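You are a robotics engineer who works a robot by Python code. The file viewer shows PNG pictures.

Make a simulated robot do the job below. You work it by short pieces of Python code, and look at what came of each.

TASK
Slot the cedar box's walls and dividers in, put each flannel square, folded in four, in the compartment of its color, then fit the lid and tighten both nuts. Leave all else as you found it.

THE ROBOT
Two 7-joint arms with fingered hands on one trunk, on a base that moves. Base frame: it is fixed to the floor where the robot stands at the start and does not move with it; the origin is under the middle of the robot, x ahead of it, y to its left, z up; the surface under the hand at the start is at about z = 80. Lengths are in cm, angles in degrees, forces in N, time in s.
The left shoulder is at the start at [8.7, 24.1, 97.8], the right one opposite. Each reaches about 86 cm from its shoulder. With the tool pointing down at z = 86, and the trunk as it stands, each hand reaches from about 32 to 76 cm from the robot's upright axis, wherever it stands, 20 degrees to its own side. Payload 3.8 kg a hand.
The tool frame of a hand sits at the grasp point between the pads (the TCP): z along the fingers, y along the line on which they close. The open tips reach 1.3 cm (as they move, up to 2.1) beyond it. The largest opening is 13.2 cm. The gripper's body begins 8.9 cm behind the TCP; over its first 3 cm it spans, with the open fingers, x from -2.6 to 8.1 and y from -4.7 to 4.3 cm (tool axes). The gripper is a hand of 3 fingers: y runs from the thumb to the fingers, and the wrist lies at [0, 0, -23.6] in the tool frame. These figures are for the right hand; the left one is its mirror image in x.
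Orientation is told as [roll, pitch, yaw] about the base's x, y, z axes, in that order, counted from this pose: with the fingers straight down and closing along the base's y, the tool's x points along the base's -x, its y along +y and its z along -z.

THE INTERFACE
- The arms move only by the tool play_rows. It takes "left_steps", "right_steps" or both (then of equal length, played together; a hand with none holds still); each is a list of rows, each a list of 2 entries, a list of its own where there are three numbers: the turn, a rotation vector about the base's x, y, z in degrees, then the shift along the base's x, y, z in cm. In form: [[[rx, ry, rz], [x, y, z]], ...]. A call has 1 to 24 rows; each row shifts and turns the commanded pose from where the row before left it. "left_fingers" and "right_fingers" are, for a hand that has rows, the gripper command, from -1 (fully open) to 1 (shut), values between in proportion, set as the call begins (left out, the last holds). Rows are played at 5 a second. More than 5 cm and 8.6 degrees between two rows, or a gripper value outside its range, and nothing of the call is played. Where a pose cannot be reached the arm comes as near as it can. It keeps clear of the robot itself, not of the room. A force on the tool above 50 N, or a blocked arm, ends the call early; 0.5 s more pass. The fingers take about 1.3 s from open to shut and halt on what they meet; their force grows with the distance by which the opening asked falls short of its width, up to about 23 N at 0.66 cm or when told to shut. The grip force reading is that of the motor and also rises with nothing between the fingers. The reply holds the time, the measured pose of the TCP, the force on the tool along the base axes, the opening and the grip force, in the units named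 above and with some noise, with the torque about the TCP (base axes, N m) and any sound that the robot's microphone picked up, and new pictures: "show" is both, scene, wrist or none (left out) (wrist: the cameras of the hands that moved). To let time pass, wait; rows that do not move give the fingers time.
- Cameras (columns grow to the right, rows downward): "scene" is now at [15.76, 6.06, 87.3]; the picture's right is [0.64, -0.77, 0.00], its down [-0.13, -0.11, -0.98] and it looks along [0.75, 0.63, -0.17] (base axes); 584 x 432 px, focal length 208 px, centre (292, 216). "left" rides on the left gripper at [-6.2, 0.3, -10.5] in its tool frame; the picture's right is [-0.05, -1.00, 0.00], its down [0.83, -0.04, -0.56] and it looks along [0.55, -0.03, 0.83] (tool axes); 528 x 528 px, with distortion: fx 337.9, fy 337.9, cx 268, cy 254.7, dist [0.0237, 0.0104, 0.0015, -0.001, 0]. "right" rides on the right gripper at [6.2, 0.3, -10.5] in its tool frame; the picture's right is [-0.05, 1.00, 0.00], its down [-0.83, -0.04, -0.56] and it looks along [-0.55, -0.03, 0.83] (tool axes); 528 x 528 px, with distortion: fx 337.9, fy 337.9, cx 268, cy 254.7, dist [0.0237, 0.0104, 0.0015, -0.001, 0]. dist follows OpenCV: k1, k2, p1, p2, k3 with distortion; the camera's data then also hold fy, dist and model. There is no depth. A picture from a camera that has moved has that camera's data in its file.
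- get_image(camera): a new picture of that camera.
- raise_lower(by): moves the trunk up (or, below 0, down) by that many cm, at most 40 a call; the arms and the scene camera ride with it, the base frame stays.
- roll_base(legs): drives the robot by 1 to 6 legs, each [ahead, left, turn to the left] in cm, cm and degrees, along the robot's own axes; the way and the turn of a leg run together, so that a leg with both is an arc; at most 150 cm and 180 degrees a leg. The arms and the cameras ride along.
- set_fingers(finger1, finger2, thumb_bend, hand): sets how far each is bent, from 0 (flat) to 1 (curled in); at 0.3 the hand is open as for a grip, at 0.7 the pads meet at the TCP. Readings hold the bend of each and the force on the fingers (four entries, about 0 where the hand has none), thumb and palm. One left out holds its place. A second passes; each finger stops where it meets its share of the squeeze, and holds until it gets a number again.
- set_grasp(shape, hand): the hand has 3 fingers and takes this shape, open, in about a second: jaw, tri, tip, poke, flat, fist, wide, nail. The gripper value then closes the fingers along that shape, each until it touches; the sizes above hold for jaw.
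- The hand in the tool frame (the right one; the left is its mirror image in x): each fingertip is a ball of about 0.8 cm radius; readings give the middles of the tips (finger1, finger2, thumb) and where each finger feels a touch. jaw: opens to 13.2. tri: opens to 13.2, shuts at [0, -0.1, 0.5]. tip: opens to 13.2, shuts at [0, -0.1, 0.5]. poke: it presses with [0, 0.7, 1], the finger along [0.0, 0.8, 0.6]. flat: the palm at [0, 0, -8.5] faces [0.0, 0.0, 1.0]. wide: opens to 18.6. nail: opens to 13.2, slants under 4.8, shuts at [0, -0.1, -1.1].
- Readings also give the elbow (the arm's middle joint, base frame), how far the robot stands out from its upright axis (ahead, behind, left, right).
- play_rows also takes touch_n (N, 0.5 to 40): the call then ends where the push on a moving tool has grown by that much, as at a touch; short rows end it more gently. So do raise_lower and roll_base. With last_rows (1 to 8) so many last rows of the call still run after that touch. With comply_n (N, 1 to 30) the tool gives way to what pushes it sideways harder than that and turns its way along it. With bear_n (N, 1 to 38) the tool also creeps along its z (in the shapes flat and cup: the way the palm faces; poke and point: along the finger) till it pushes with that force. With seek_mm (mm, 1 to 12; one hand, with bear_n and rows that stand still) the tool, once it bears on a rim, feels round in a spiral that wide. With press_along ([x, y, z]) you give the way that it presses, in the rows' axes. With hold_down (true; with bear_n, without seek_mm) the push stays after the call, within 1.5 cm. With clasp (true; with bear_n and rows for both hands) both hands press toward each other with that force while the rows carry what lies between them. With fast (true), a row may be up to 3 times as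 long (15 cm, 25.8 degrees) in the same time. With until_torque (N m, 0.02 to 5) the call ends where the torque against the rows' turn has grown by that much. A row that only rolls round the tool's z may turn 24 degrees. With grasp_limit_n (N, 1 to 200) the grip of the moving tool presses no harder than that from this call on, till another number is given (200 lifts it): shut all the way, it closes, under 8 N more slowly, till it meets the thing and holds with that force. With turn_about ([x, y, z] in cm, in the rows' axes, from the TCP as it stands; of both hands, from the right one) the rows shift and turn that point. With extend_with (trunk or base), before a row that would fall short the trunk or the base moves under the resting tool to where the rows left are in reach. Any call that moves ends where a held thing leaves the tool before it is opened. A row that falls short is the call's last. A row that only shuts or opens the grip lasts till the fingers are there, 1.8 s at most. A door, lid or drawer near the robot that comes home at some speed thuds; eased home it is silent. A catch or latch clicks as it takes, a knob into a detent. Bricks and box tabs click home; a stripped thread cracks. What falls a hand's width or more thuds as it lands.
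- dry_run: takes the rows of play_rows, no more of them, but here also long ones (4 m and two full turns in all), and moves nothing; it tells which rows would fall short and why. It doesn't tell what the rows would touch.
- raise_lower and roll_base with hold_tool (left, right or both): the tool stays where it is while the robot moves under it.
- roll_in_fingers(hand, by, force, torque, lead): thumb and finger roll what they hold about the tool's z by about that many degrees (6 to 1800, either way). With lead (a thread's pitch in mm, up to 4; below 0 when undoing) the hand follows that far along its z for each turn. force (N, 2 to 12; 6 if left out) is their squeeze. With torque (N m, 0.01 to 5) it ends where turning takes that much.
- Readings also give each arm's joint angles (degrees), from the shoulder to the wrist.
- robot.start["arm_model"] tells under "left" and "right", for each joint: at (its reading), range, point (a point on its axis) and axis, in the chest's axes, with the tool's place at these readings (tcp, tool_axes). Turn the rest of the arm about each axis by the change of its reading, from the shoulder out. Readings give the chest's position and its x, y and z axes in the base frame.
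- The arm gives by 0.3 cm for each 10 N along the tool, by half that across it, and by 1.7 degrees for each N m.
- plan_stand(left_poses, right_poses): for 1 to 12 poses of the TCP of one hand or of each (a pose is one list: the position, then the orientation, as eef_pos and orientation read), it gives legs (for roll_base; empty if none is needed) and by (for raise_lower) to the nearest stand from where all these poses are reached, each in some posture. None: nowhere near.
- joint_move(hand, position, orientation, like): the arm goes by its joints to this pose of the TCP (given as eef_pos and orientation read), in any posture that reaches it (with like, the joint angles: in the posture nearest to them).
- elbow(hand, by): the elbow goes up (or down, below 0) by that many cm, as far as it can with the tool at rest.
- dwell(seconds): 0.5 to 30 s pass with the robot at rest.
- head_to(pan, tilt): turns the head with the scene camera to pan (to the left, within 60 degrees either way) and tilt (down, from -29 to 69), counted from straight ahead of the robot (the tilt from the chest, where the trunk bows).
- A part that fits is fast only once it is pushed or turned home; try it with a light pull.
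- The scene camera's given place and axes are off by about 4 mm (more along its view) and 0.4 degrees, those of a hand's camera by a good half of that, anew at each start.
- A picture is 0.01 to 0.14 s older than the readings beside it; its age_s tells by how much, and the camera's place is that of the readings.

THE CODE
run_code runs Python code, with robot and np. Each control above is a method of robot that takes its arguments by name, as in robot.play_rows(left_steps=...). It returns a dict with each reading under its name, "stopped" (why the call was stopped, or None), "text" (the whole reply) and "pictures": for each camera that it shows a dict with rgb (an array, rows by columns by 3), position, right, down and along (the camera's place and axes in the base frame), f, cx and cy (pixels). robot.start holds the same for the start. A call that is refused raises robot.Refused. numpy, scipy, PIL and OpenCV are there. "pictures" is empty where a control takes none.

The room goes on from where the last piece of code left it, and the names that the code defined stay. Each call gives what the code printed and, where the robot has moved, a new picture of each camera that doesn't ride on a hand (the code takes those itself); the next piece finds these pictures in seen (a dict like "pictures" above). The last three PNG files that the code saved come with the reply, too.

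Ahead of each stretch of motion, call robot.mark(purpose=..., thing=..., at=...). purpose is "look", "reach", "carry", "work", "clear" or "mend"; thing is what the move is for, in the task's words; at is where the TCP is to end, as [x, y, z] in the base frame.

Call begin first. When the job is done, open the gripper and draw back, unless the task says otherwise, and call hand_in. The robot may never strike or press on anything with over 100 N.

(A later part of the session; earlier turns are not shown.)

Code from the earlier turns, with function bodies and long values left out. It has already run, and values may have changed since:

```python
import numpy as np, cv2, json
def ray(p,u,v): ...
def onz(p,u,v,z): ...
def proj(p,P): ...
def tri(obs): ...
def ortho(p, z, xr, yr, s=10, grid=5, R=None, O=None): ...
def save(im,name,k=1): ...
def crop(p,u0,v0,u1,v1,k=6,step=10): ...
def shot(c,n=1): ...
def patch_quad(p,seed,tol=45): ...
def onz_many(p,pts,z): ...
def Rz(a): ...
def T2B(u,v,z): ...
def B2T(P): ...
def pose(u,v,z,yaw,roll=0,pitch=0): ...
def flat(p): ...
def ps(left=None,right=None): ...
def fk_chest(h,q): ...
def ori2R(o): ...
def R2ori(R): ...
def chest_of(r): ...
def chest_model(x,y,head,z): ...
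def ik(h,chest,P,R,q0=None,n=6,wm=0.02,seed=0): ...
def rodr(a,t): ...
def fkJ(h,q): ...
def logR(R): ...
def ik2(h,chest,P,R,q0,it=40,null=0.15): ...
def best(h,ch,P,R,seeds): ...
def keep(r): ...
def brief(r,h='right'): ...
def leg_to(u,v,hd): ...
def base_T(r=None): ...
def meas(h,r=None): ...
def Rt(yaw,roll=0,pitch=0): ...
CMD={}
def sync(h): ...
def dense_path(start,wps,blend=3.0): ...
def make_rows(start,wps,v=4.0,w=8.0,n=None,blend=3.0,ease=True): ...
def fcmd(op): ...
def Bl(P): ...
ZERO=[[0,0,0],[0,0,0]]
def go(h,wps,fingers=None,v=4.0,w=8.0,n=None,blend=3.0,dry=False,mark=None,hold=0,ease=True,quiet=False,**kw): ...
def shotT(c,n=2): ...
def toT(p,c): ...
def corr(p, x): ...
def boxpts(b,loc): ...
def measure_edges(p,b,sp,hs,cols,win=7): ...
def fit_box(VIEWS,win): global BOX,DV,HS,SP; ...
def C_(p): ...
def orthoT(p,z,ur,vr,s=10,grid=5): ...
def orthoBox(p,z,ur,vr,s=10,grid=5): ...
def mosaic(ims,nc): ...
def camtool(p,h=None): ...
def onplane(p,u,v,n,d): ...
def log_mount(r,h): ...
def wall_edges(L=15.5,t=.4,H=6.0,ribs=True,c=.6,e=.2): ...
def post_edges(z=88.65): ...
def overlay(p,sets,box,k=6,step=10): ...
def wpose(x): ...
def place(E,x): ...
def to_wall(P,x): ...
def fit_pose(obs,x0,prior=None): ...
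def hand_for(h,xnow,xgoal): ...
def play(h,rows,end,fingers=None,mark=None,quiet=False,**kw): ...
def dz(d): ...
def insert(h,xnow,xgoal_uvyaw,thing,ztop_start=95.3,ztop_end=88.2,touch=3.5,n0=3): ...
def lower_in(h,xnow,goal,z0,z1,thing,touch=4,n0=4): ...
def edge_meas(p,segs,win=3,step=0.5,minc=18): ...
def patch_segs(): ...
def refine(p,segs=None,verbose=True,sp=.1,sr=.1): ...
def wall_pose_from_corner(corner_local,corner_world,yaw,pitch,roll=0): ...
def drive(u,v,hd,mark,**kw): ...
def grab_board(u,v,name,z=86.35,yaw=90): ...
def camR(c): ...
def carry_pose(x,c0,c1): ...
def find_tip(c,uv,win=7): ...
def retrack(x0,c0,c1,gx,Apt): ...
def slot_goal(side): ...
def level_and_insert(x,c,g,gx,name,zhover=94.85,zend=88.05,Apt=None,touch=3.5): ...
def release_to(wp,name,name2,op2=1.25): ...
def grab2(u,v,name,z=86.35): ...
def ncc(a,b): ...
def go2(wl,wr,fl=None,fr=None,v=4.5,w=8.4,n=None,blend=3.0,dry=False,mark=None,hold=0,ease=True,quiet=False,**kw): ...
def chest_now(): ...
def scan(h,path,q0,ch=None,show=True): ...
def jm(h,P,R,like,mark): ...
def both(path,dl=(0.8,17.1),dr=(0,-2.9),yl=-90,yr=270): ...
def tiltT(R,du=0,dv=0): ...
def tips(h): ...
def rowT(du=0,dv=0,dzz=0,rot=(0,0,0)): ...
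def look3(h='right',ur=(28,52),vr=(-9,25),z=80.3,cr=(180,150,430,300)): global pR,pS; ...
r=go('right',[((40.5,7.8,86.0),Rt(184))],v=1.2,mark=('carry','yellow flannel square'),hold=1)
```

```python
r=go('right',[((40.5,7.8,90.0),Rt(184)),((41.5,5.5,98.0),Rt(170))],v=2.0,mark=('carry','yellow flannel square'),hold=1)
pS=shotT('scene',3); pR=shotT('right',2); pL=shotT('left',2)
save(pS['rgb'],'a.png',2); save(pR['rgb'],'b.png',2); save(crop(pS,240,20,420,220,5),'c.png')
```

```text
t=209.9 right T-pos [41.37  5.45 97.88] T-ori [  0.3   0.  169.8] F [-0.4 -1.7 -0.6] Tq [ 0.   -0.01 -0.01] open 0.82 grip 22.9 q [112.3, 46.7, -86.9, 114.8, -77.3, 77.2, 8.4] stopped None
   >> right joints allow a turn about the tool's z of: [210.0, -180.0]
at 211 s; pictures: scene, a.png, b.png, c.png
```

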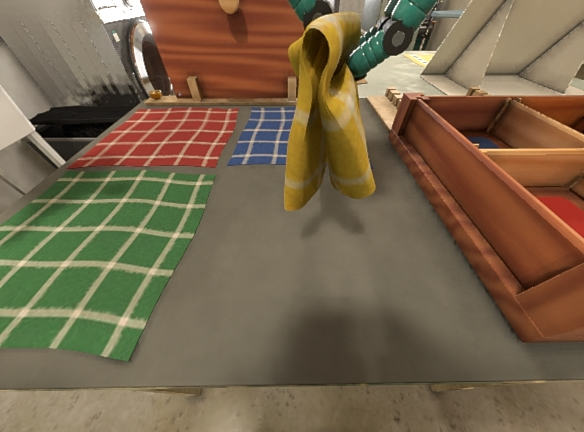

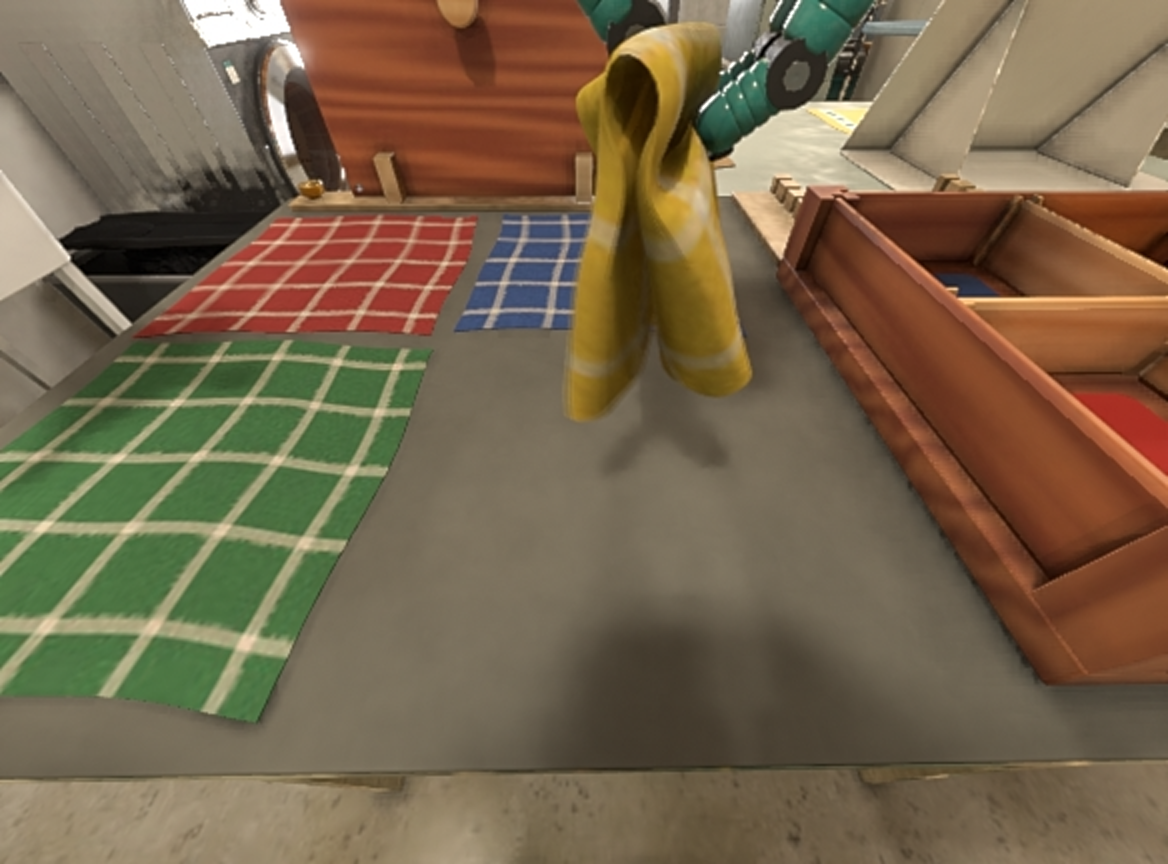

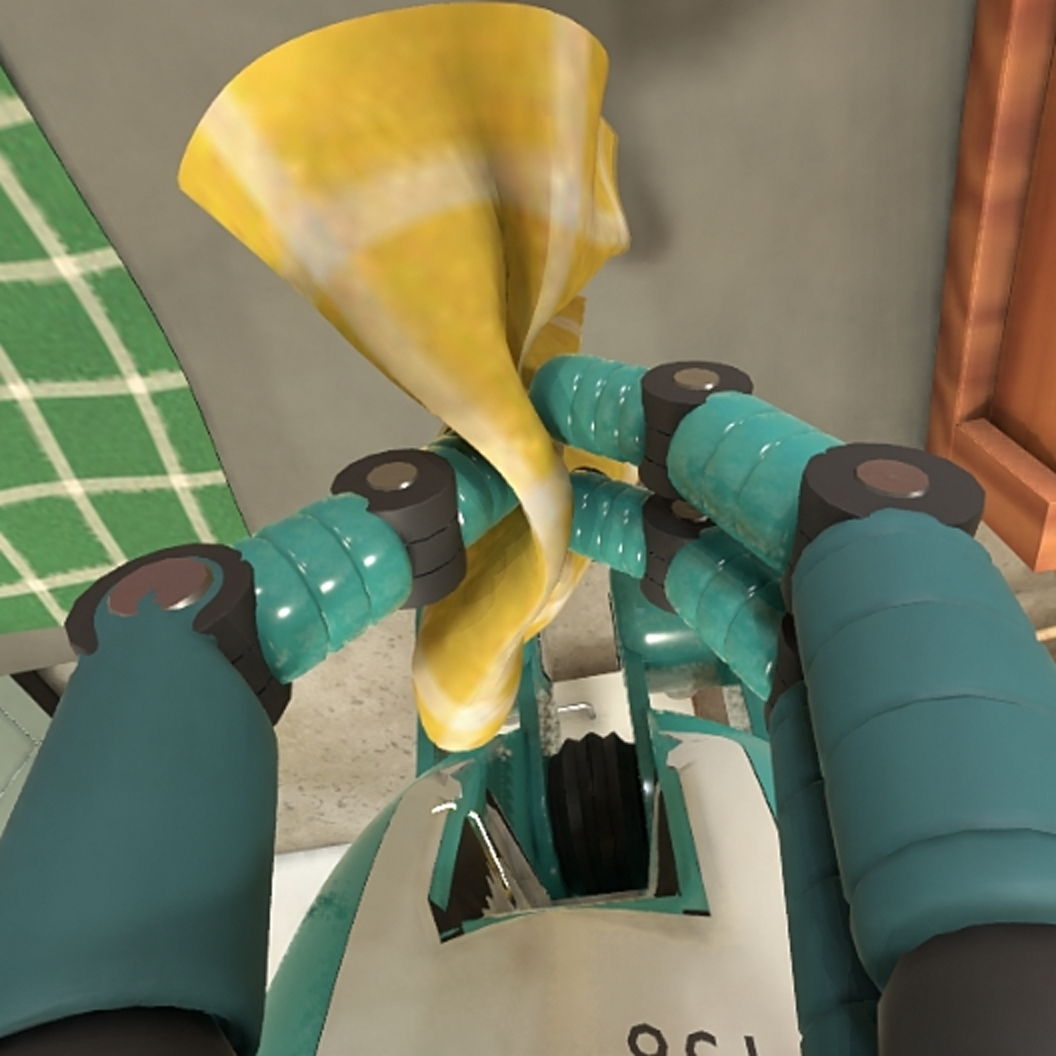

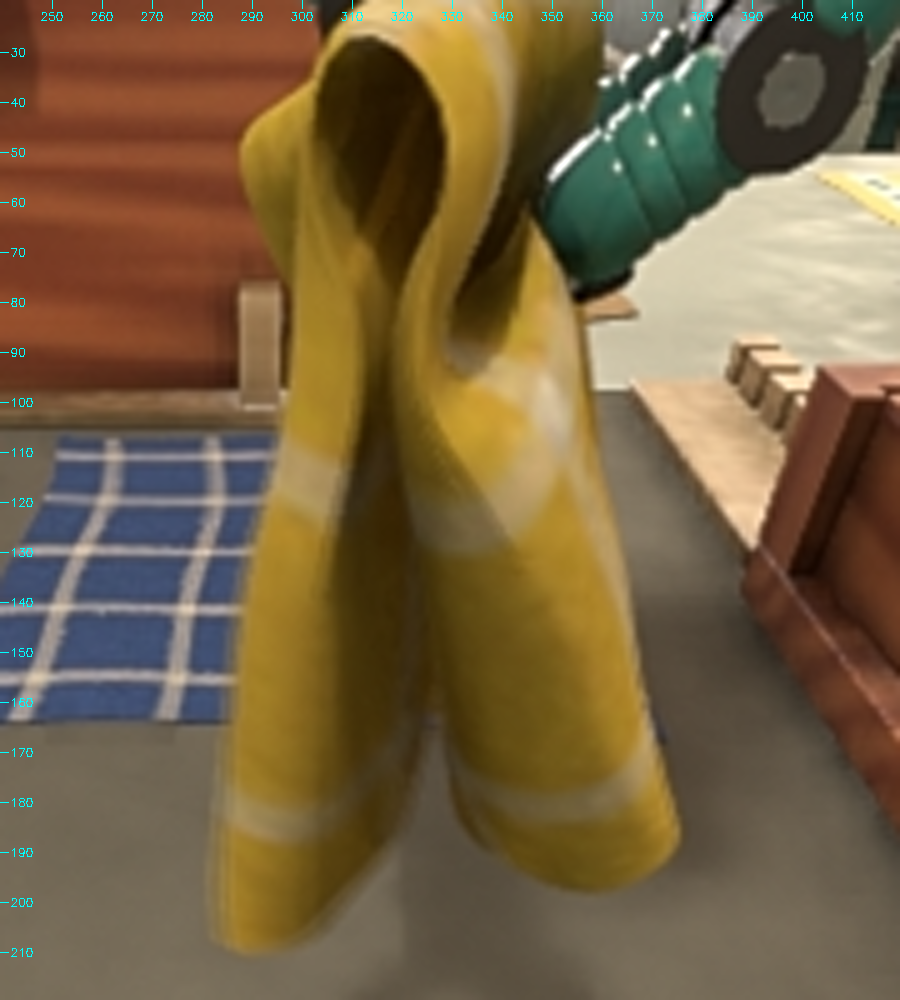

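```python
wp=[((40.5,-6,101.5),Rt(150)),((37.5,-28,101.5),Rt(105)),((38.5,-36.4,99.5),Rt(90)),((45.5,-36.4,95.0),Rt(90)),((50.5,-36.4,91.0),Rt(90))]
d=go('right',wp,v=3.5,dry=True,blend=5)
```

```text
18 rows
every row is in reach
right fingertips at the last pose, as now bent (base frame): [[60.7, -13.9, 90.3], [59.6, -11.7, 90.3], [61.7, -12.1, 90.5]]
at 211 s; pictures: scene
```

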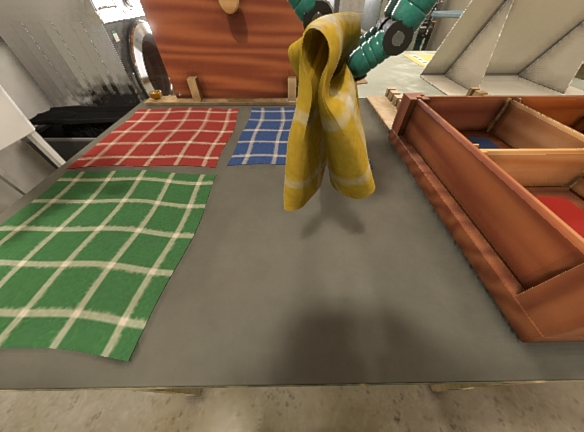

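```python
robot.mark(purpose='look',thing='yellow compartment',at=Bl(CMD['right'][0]))
r=keep(robot.head_to(pan=-45,tilt=35))
r=go('right',wp,v=3.5,blend=5,mark=('carry','yellow flannel square'))
pS=shotT('scene',3); pR=shotT('right',2)
save(pS['rgb'],'a.png',2); save(pR['rgb'],'b.png',2)
c=C_(pS); x,y=proj(c,np.array([48,-36.4,90.]))[:2] if np.ndim(proj(c,np.array([48,-36.4,90.])))==1 else proj(c,np.array([48,-36.4,90.]))[0]
print(x,y); x=int(x);y=int(y)
save(crop(pS,x-70,y-55,x+70,y+45,7),'c.png')
```

```text
t=216.6 right T-pos [ 50.34 -36.53  90.65] T-ori [ 0.4 -0.1 90. ] F [-0.2  0.8 -0.4] Tq [-0.04  0.02  0.03] open 0.72 grip 22.5 q [93.3, 87.2, -97.9, 88.9, -75.5, 69.2, 16.3] stopped None
   >> right joints allow a turn about the tool's z of: [160.0, -190.0]
330.83680288429827 143.3196870543215
at 217 s; pictures: scene, a.png, b.png, c.png
```

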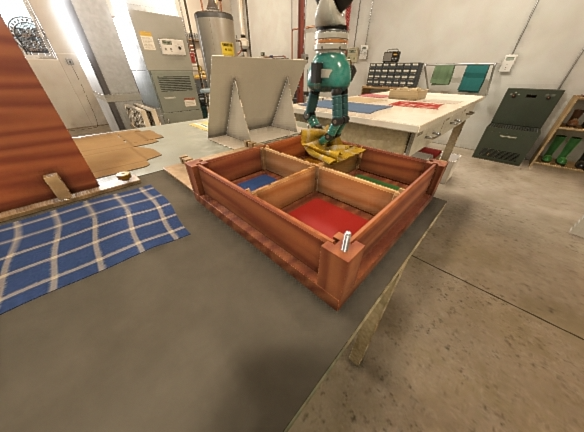

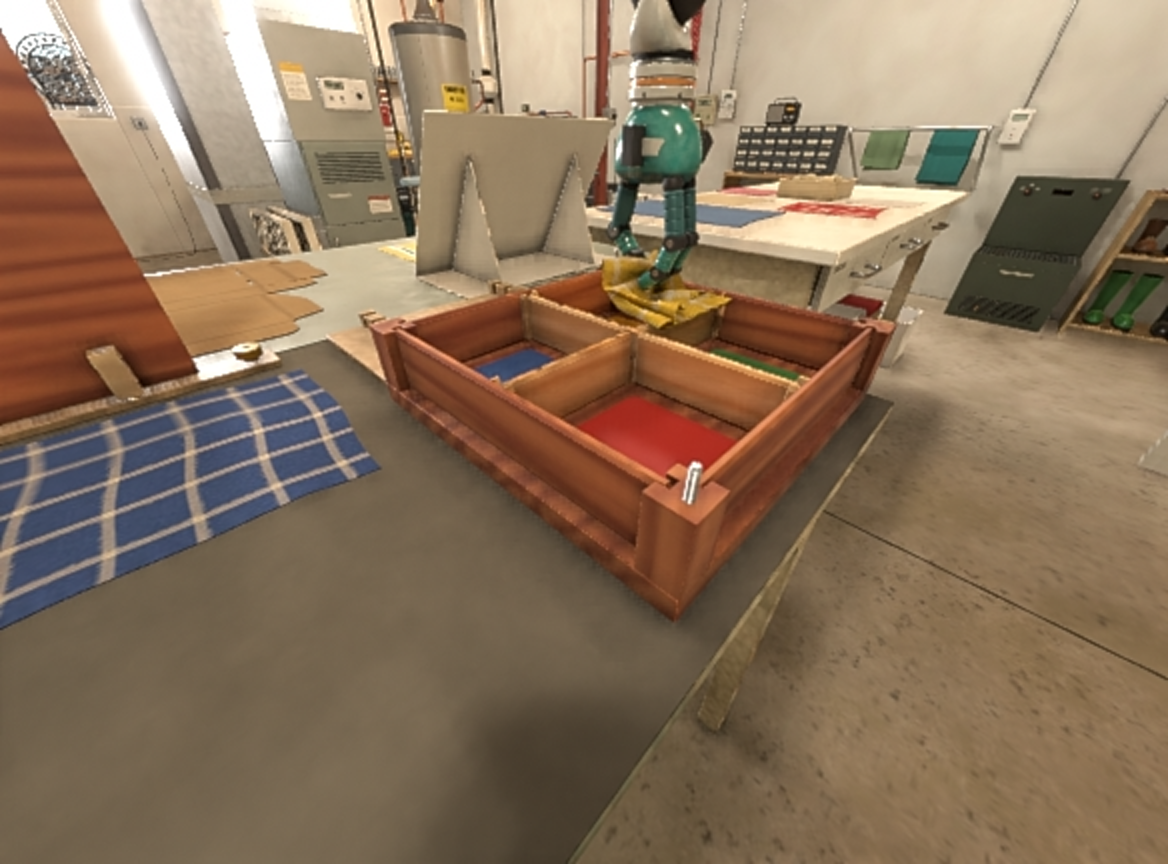

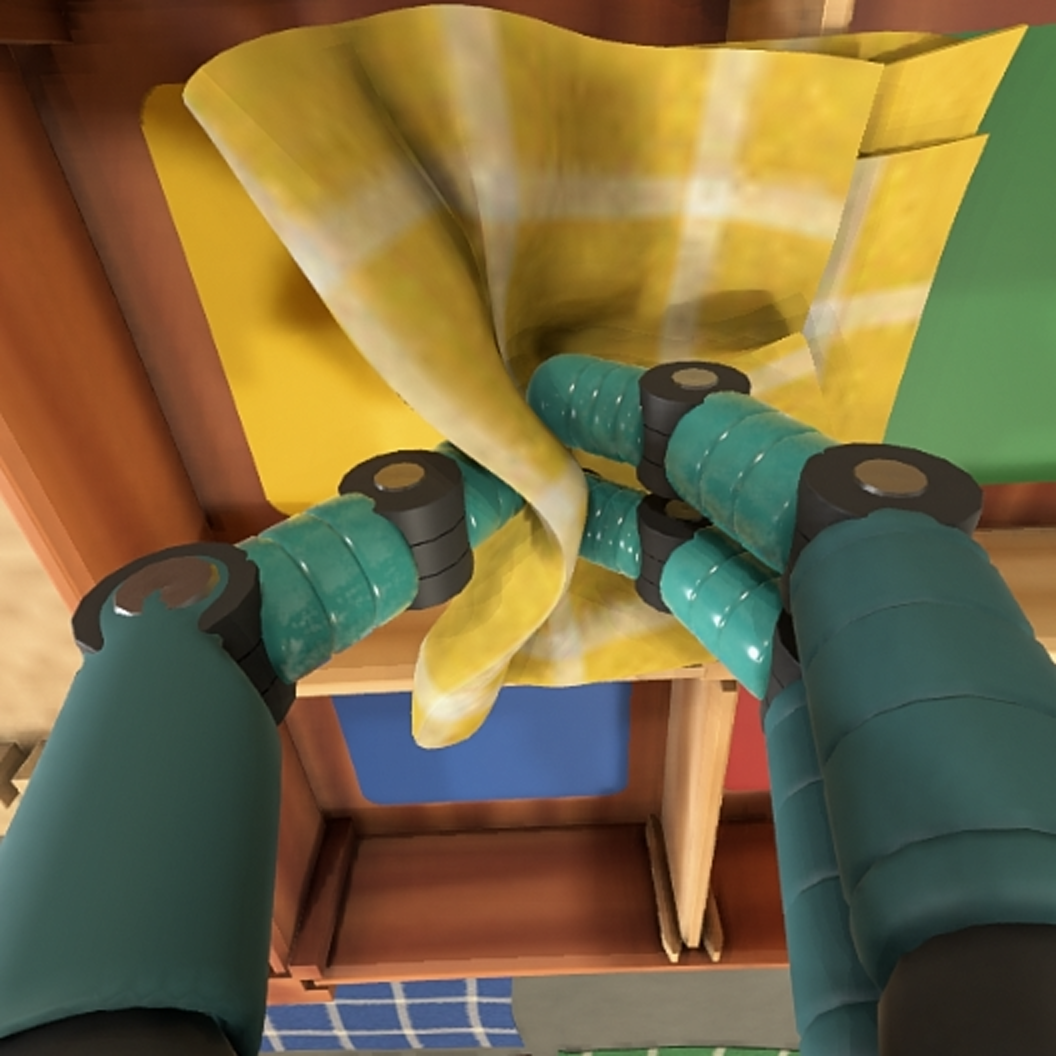

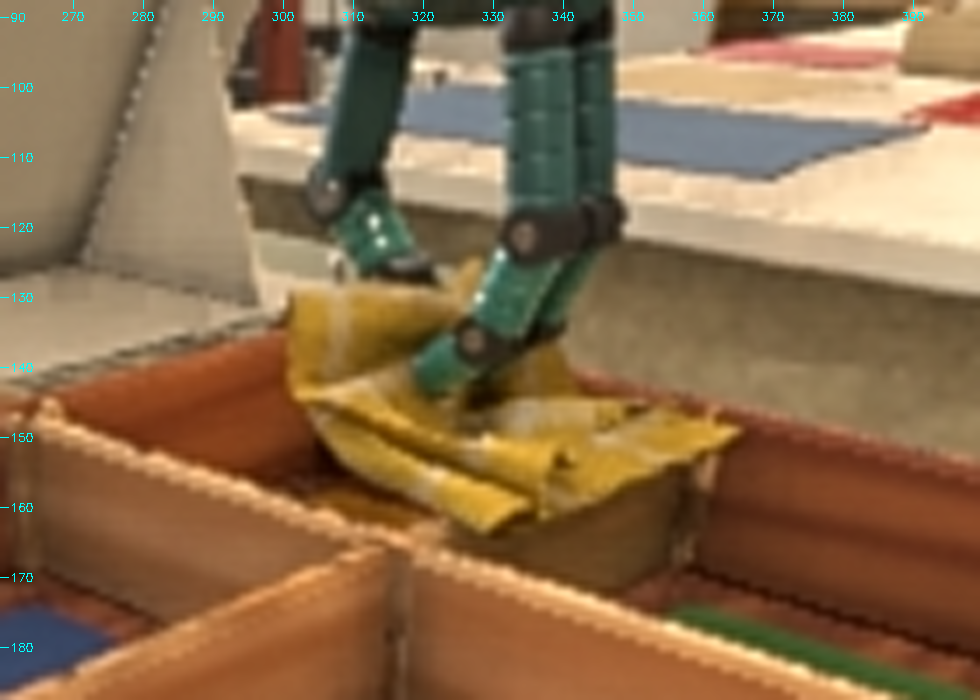

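```python
c=C_(pR); cs=C_(pS)
for px in [(1025,27),(988,135),(880,65),(700,665),(520,685),(185,90),(420,745)]:
    print(px, np.round(onz(c,px[0]/2,px[1]/2,88.6),1), np.round(onz(c,px[0]/2,px[1]/2,90.5),1))
for px in [(330,163),(365,149),(341,153),(337,161)]:
    print(px,np.round(onz(cs,*px,88.4),1))
```

```text
(1025, 27) [ 42.7 -42.4  88.6] [ 43.8 -42.4  90.5]
(988, 135) [ 42.8 -41.   88.6] [ 43.9 -41.2  90.5]
(880, 65) [ 44.7 -42.1  88.6] [ 45.5 -42.1  90.5]
(700, 665) [ 46.3 -29.   88.6] [ 46.9 -31.   90.5]
(520, 685) [ 51.1 -28.5  88.6] [ 51.  -30.6  90.5]
(185, 90) [ 55.4 -42.3  88.6] [ 54.6 -42.3  90.5]
(420, 745) [ 54.2 -26.1  88.6] [ 53.6 -28.6  90.5]
(330, 163) [ 43.6 -30.2  88.4]
(365, 149) [ 43.  -43.   88.4]
(341, 153) [ 45.4 -36.8  88.4]
(337, 161) [ 43.2 -32.1  88.4]
at 217 s; pictures: none, as the robot has not moved
```

```python
r=go('right',[((53.6,-36.3,88.2),Rt(90)),((55.0,-36.3,85.4),Rt(90))],v=1.3,blend=2,mark=('carry','yellow flannel square'),touch_n=4,hold=1)
pS=shotT('scene',3); pR=shotT('right',2)
save(pR['rgb'],'b.png',2); save(crop(pS,260,88,400,188,7),'c.png')
```

```text
t=219.9 right T-pos [ 54.91 -36.25  85.07] T-ori [ 0.3 -0.1 90. ] F [ 0.  -0.7 -0.8] Tq [-0.03  0.03  0.  ] open 0.72 grip 23.2 q [89.2, 75.8, -99.9, 74.4, -72.9, 64.4, 11.6] stopped None
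   >> right joints allow a turn about the tool's z of: [160.0, -180.0]
at 220 s; pictures: scene, b.png, c.png
```

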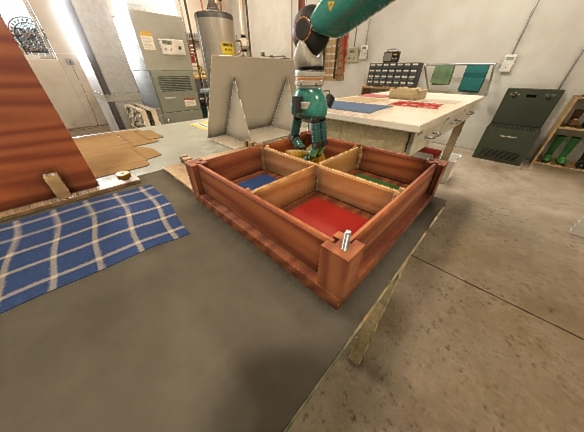

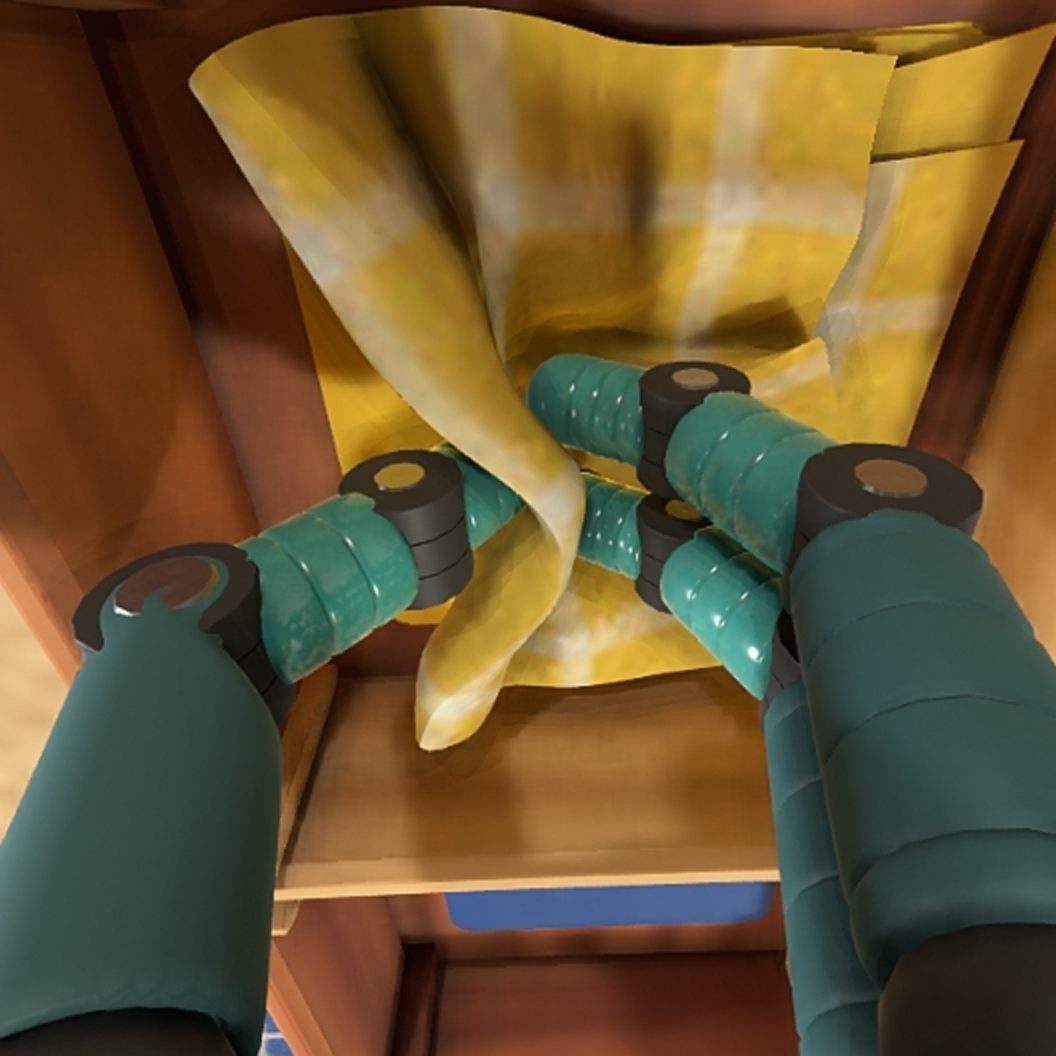

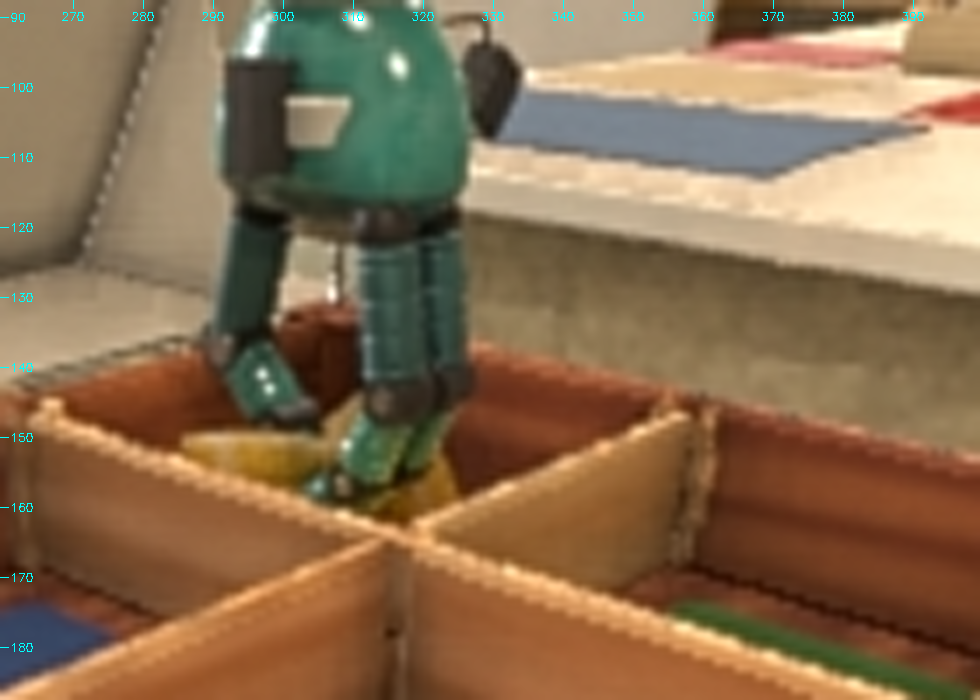

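```python
robot.mark(purpose='clear',thing='yellow flannel square',at=Bl((57.5,-36.3,96)))
r=keep(robot.play_rows(right_steps=[ZERO]*2,right_fingers=fcmd(2.6))); brief(r)
r=go('right',[((55.5,-36.3,87.0),Rt(90)),((57.0,-36.3,88.9),Rt(90)),((57.5,-36.3,92),Rt(90)),((54.5,-35,97),Rt(95))],v=1.5,blend=1.5,fingers=fcmd(2.6))
pS=shotT('scene',3); pR=shotT('right',2)
save(pR['rgb'],'b.png',2); save(crop(pS,260,88,400,188,7),'c.png'); save(orthoT(C_(pR),83.2,(43,63),(-46,-26),35),'a.png')
```

```text
t=221.1 right T-pos [ 54.89 -36.23  85.08] T-ori [ 0.3 -0.1 90. ] F [ 0.4  0.4 -0.2] Tq [-0.03  0.07  0.03] open 2.83 grip 0.0 q [89.2, 75.8, -99.9, 74.5, -72.9, 64.4, 11.6] stopped None
   >> right joints allow a turn about the tool's z of: [160.0, -180.0]
t=223.5 right T-pos [ 54.48 -35.08  96.75] T-ori [ 0.  -0.2 94.7] F [ 0.7  1.1 -0.2] Tq [-0.03 -0.03 -0.03] open 2.85 grip 0.0 q [101.3, 82.4, -97.8, 80.6, -72.2, 77.4, 10.0] stopped None
   >> right joints allow a turn about the tool's z of: [160.0, -180.0]
at 223 s; pictures: scene, b.png, c.png, a.png
```

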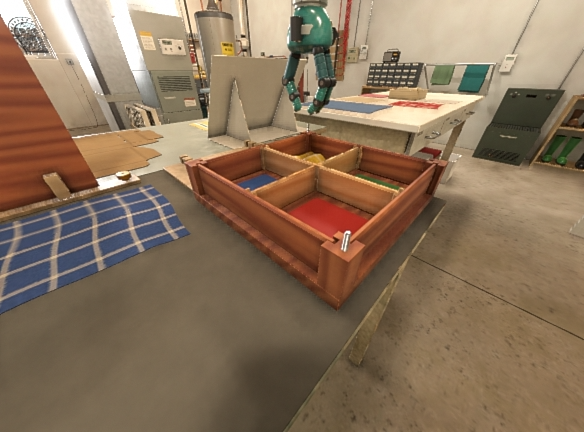

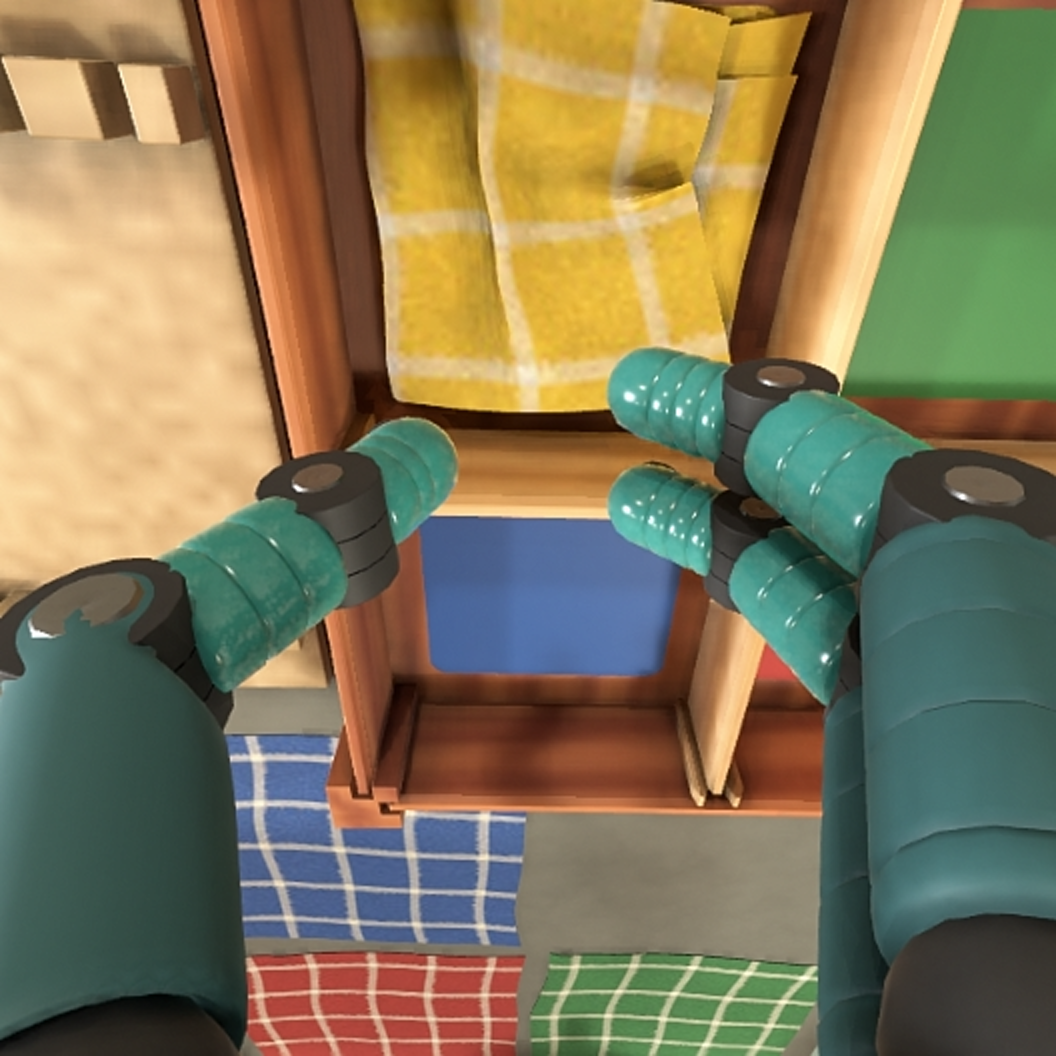

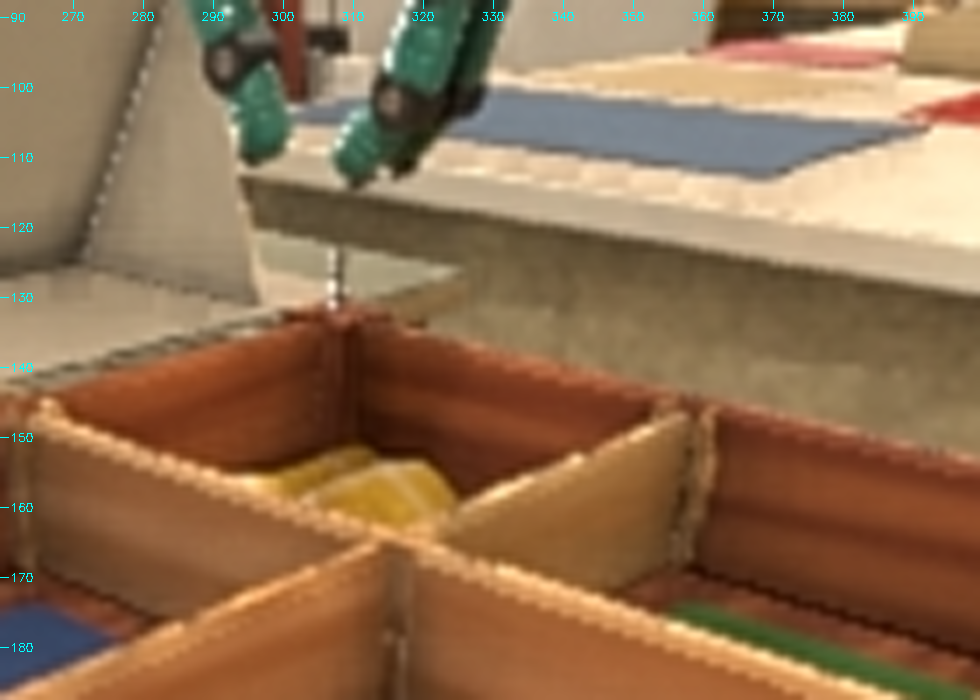

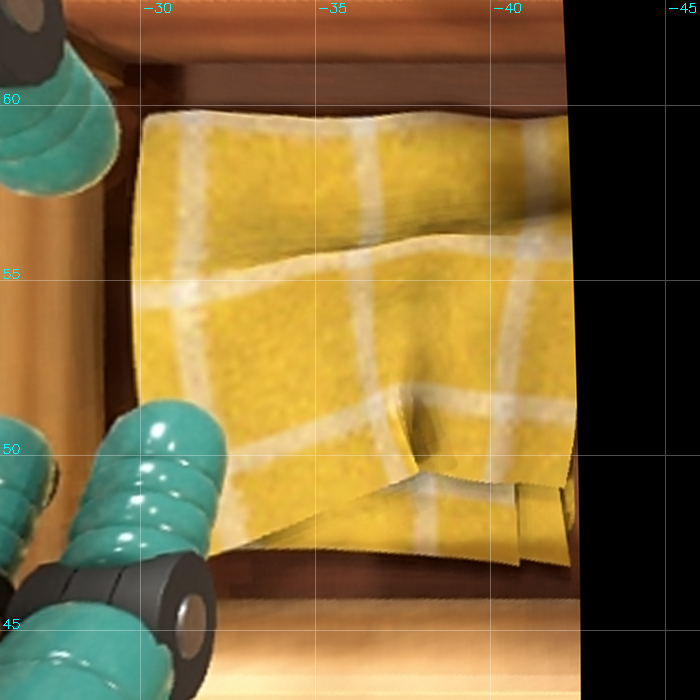

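```python
c=C_(pR); cs=C_(pS)
# stripe crossing on hump: right cam (483,48)/2 ; scene approx (316,154.5)
print(tri([(c,483/2,48/2),(cs,316,154.5)]) if True else '')
```

```text
(array([ 55.862978  , -41.34737437,  84.43726839]), [array([ 2.7, -2.4]), array([-0.7, -0.1])])
at 223 s; pictures: none, as the robot has not moved
```

```python
robot.mark(purpose='look',thing='green flannel square',at=Bl(CMD['right'][0]))
r=keep(robot.head_to(pan=25,tilt=45))
pS=shotT('scene',4); G0=pS
save(pS['rgb'],'a.png',2); save(orthoT(C_(pS),80.15,(23,58),(16,52),25),'c.png')
pL=shotT('left',3); save(orthoT(C_(pL),80.15,(23,58),(16,52),25),'b.png')
```

```text
at 225 s; pictures: scene, a.png, c.png, b.png
```

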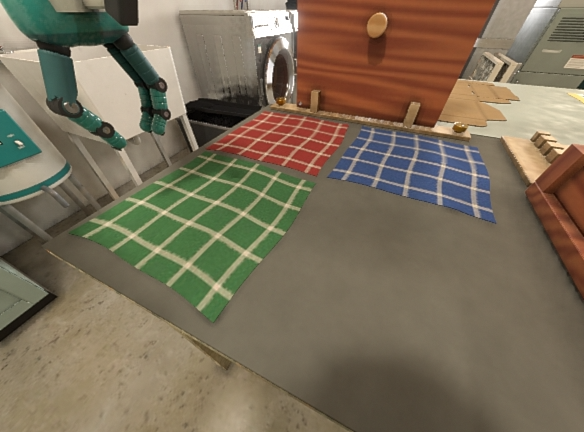

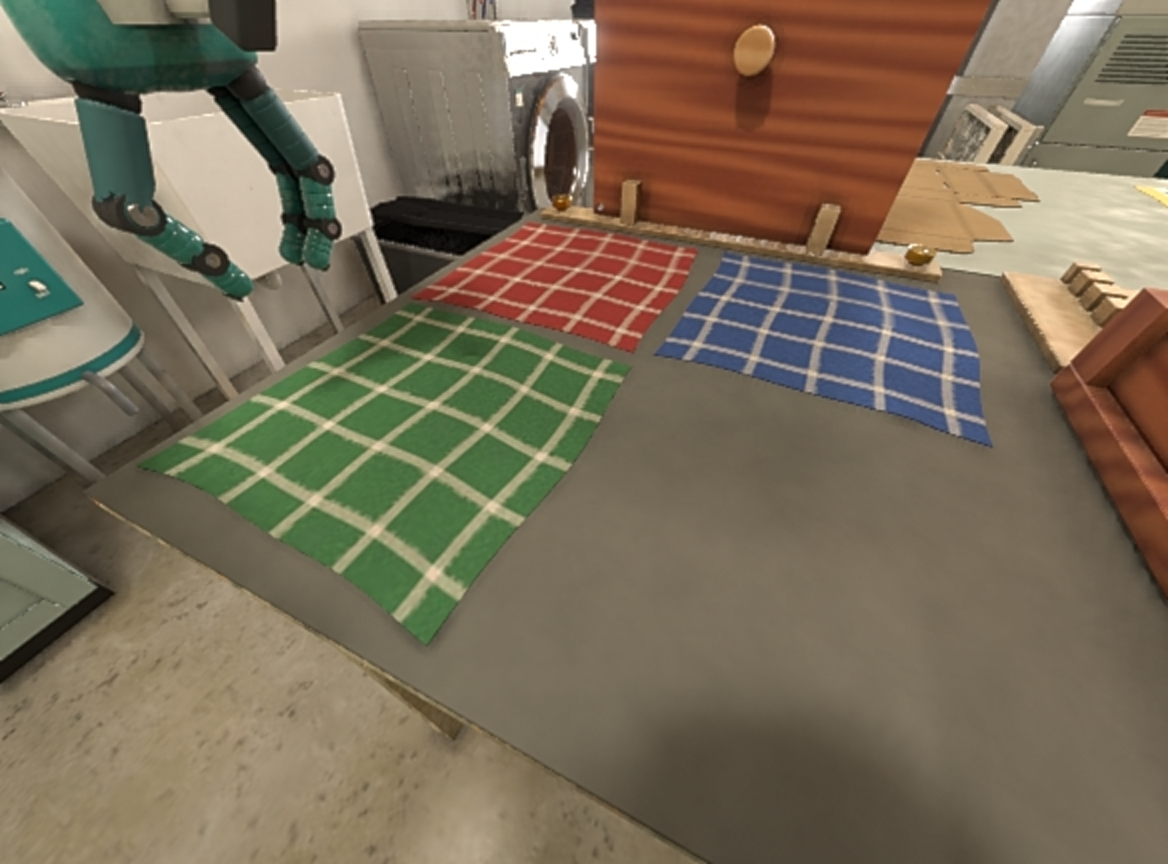

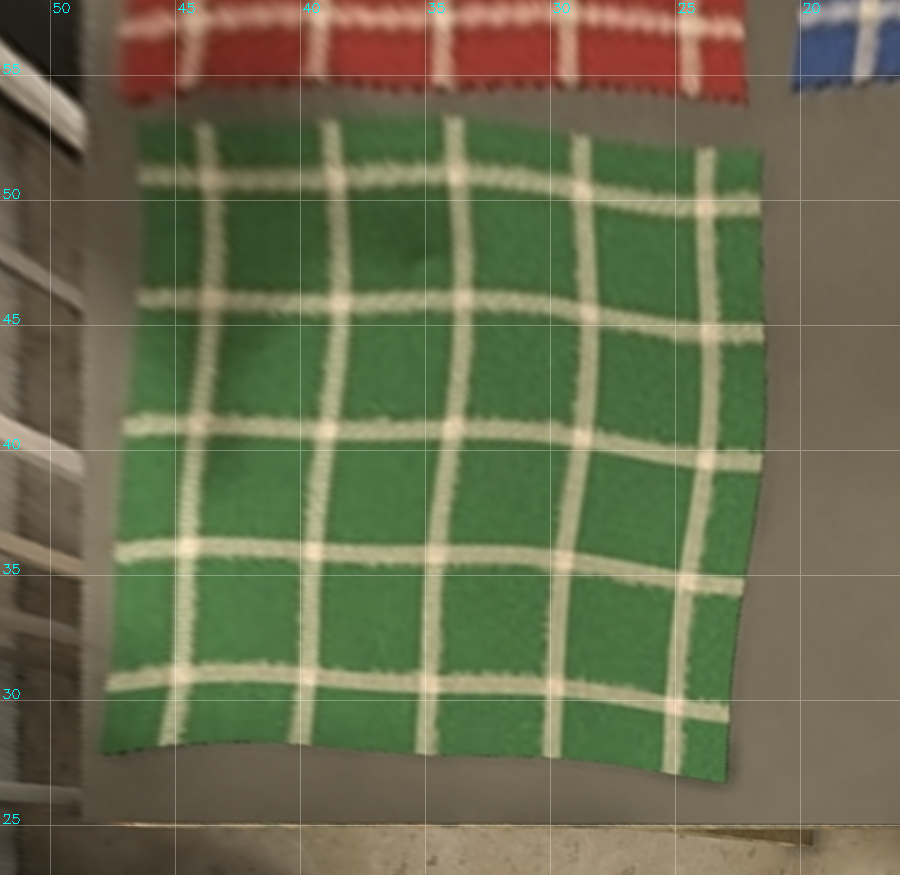

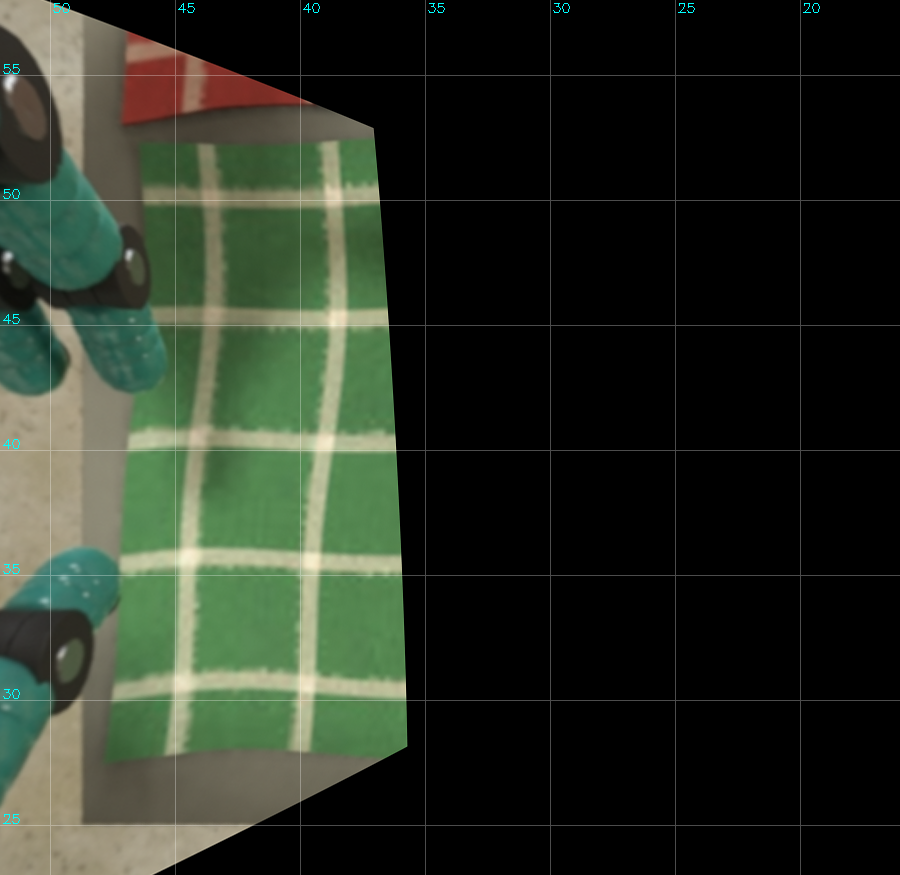

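```python
sync('left')
RRg=tiltT(Rt(266.7),dv=-0.6); RLg=tiltT(Rt(-93.3),dv=-0.6)
wr=[((46,-15,98),Rt(150)),((40,12,94),Rt(225)),((39.3,23.6,87.5),Rt(262)),((39.3,24.6,82.3),RRg)]
wl=[((40.3,43.9,88),Rt(-92)),((40.4,43.9,82.3),RLg)]
print(go2(wl,wr,dry=True,blend=4))
```

```text
23 rows: every row is in reach
True
(h, path, q0, ch=None, show=True)
at 225 s; pictures: scene
```

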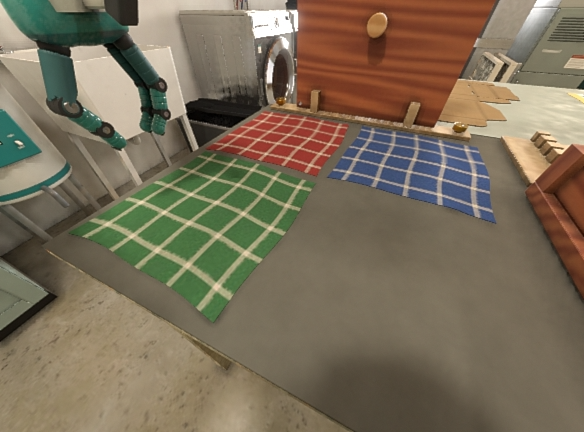

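```python
r=go2(wl,wr,fl=fcmd(3.4),fr=fcmd(3.4),blend=4,mark=('reach','green flannel square'),hold=1)
print(tips('left'),tips('right'))
pS=shotT('scene',2); pR=shotT('right',2); pL=shotT('left',2)
save(pS['rgb'],'a.png',2); save(np.hstack([pL['rgb'],pR['rgb']]),'b.png'); save(orthoT(C_(pR),80.15,(23,58),(16,36),25),'c.png')
```

```text
t=230.3 left T-pos [40.42 43.78 82.43] T-ori [  0.4   0.2 -93.5] F [-0.2 -0.1  0.1] Tq [ 0.   -0.02  0.02] open 3.41 grip 0.1 q [84.2, 89.3, -99.0, 123.4, -99.3, 58.0, -128.2] stopped None
   >> left joints allow a turn about the tool's z of: [40.0, -300.0] | right joints allow a turn about the tool's z of: [250.0, -90.0]
t=230.3 right T-pos [39.19 24.45 82.1 ] T-ori [  0.8  -0.1 -93.6] F [ 0.3 -0.9 -0.6] Tq [-0.03 -0.04  0.03] open 3.57 grip 0.0 q [102.9, 6.6, -93.1, 82.9, -91.1, 70.4, -80.0] stopped None
   >> left joints allow a turn about the tool's z of: [40.0, -300.0] | right joints allow a turn about the tool's z of: [250.0, -90.0]
[[42.88 42.39 81.95]
 [42.98 44.86 82.01]
 [37.84 43.97 81.98]] [[41.75 25.53 81.62]
 [41.64 23.12 81.63]
 [36.62 24.63 81.68]]
at 230 s; pictures: scene, a.png, b.png, c.png
```

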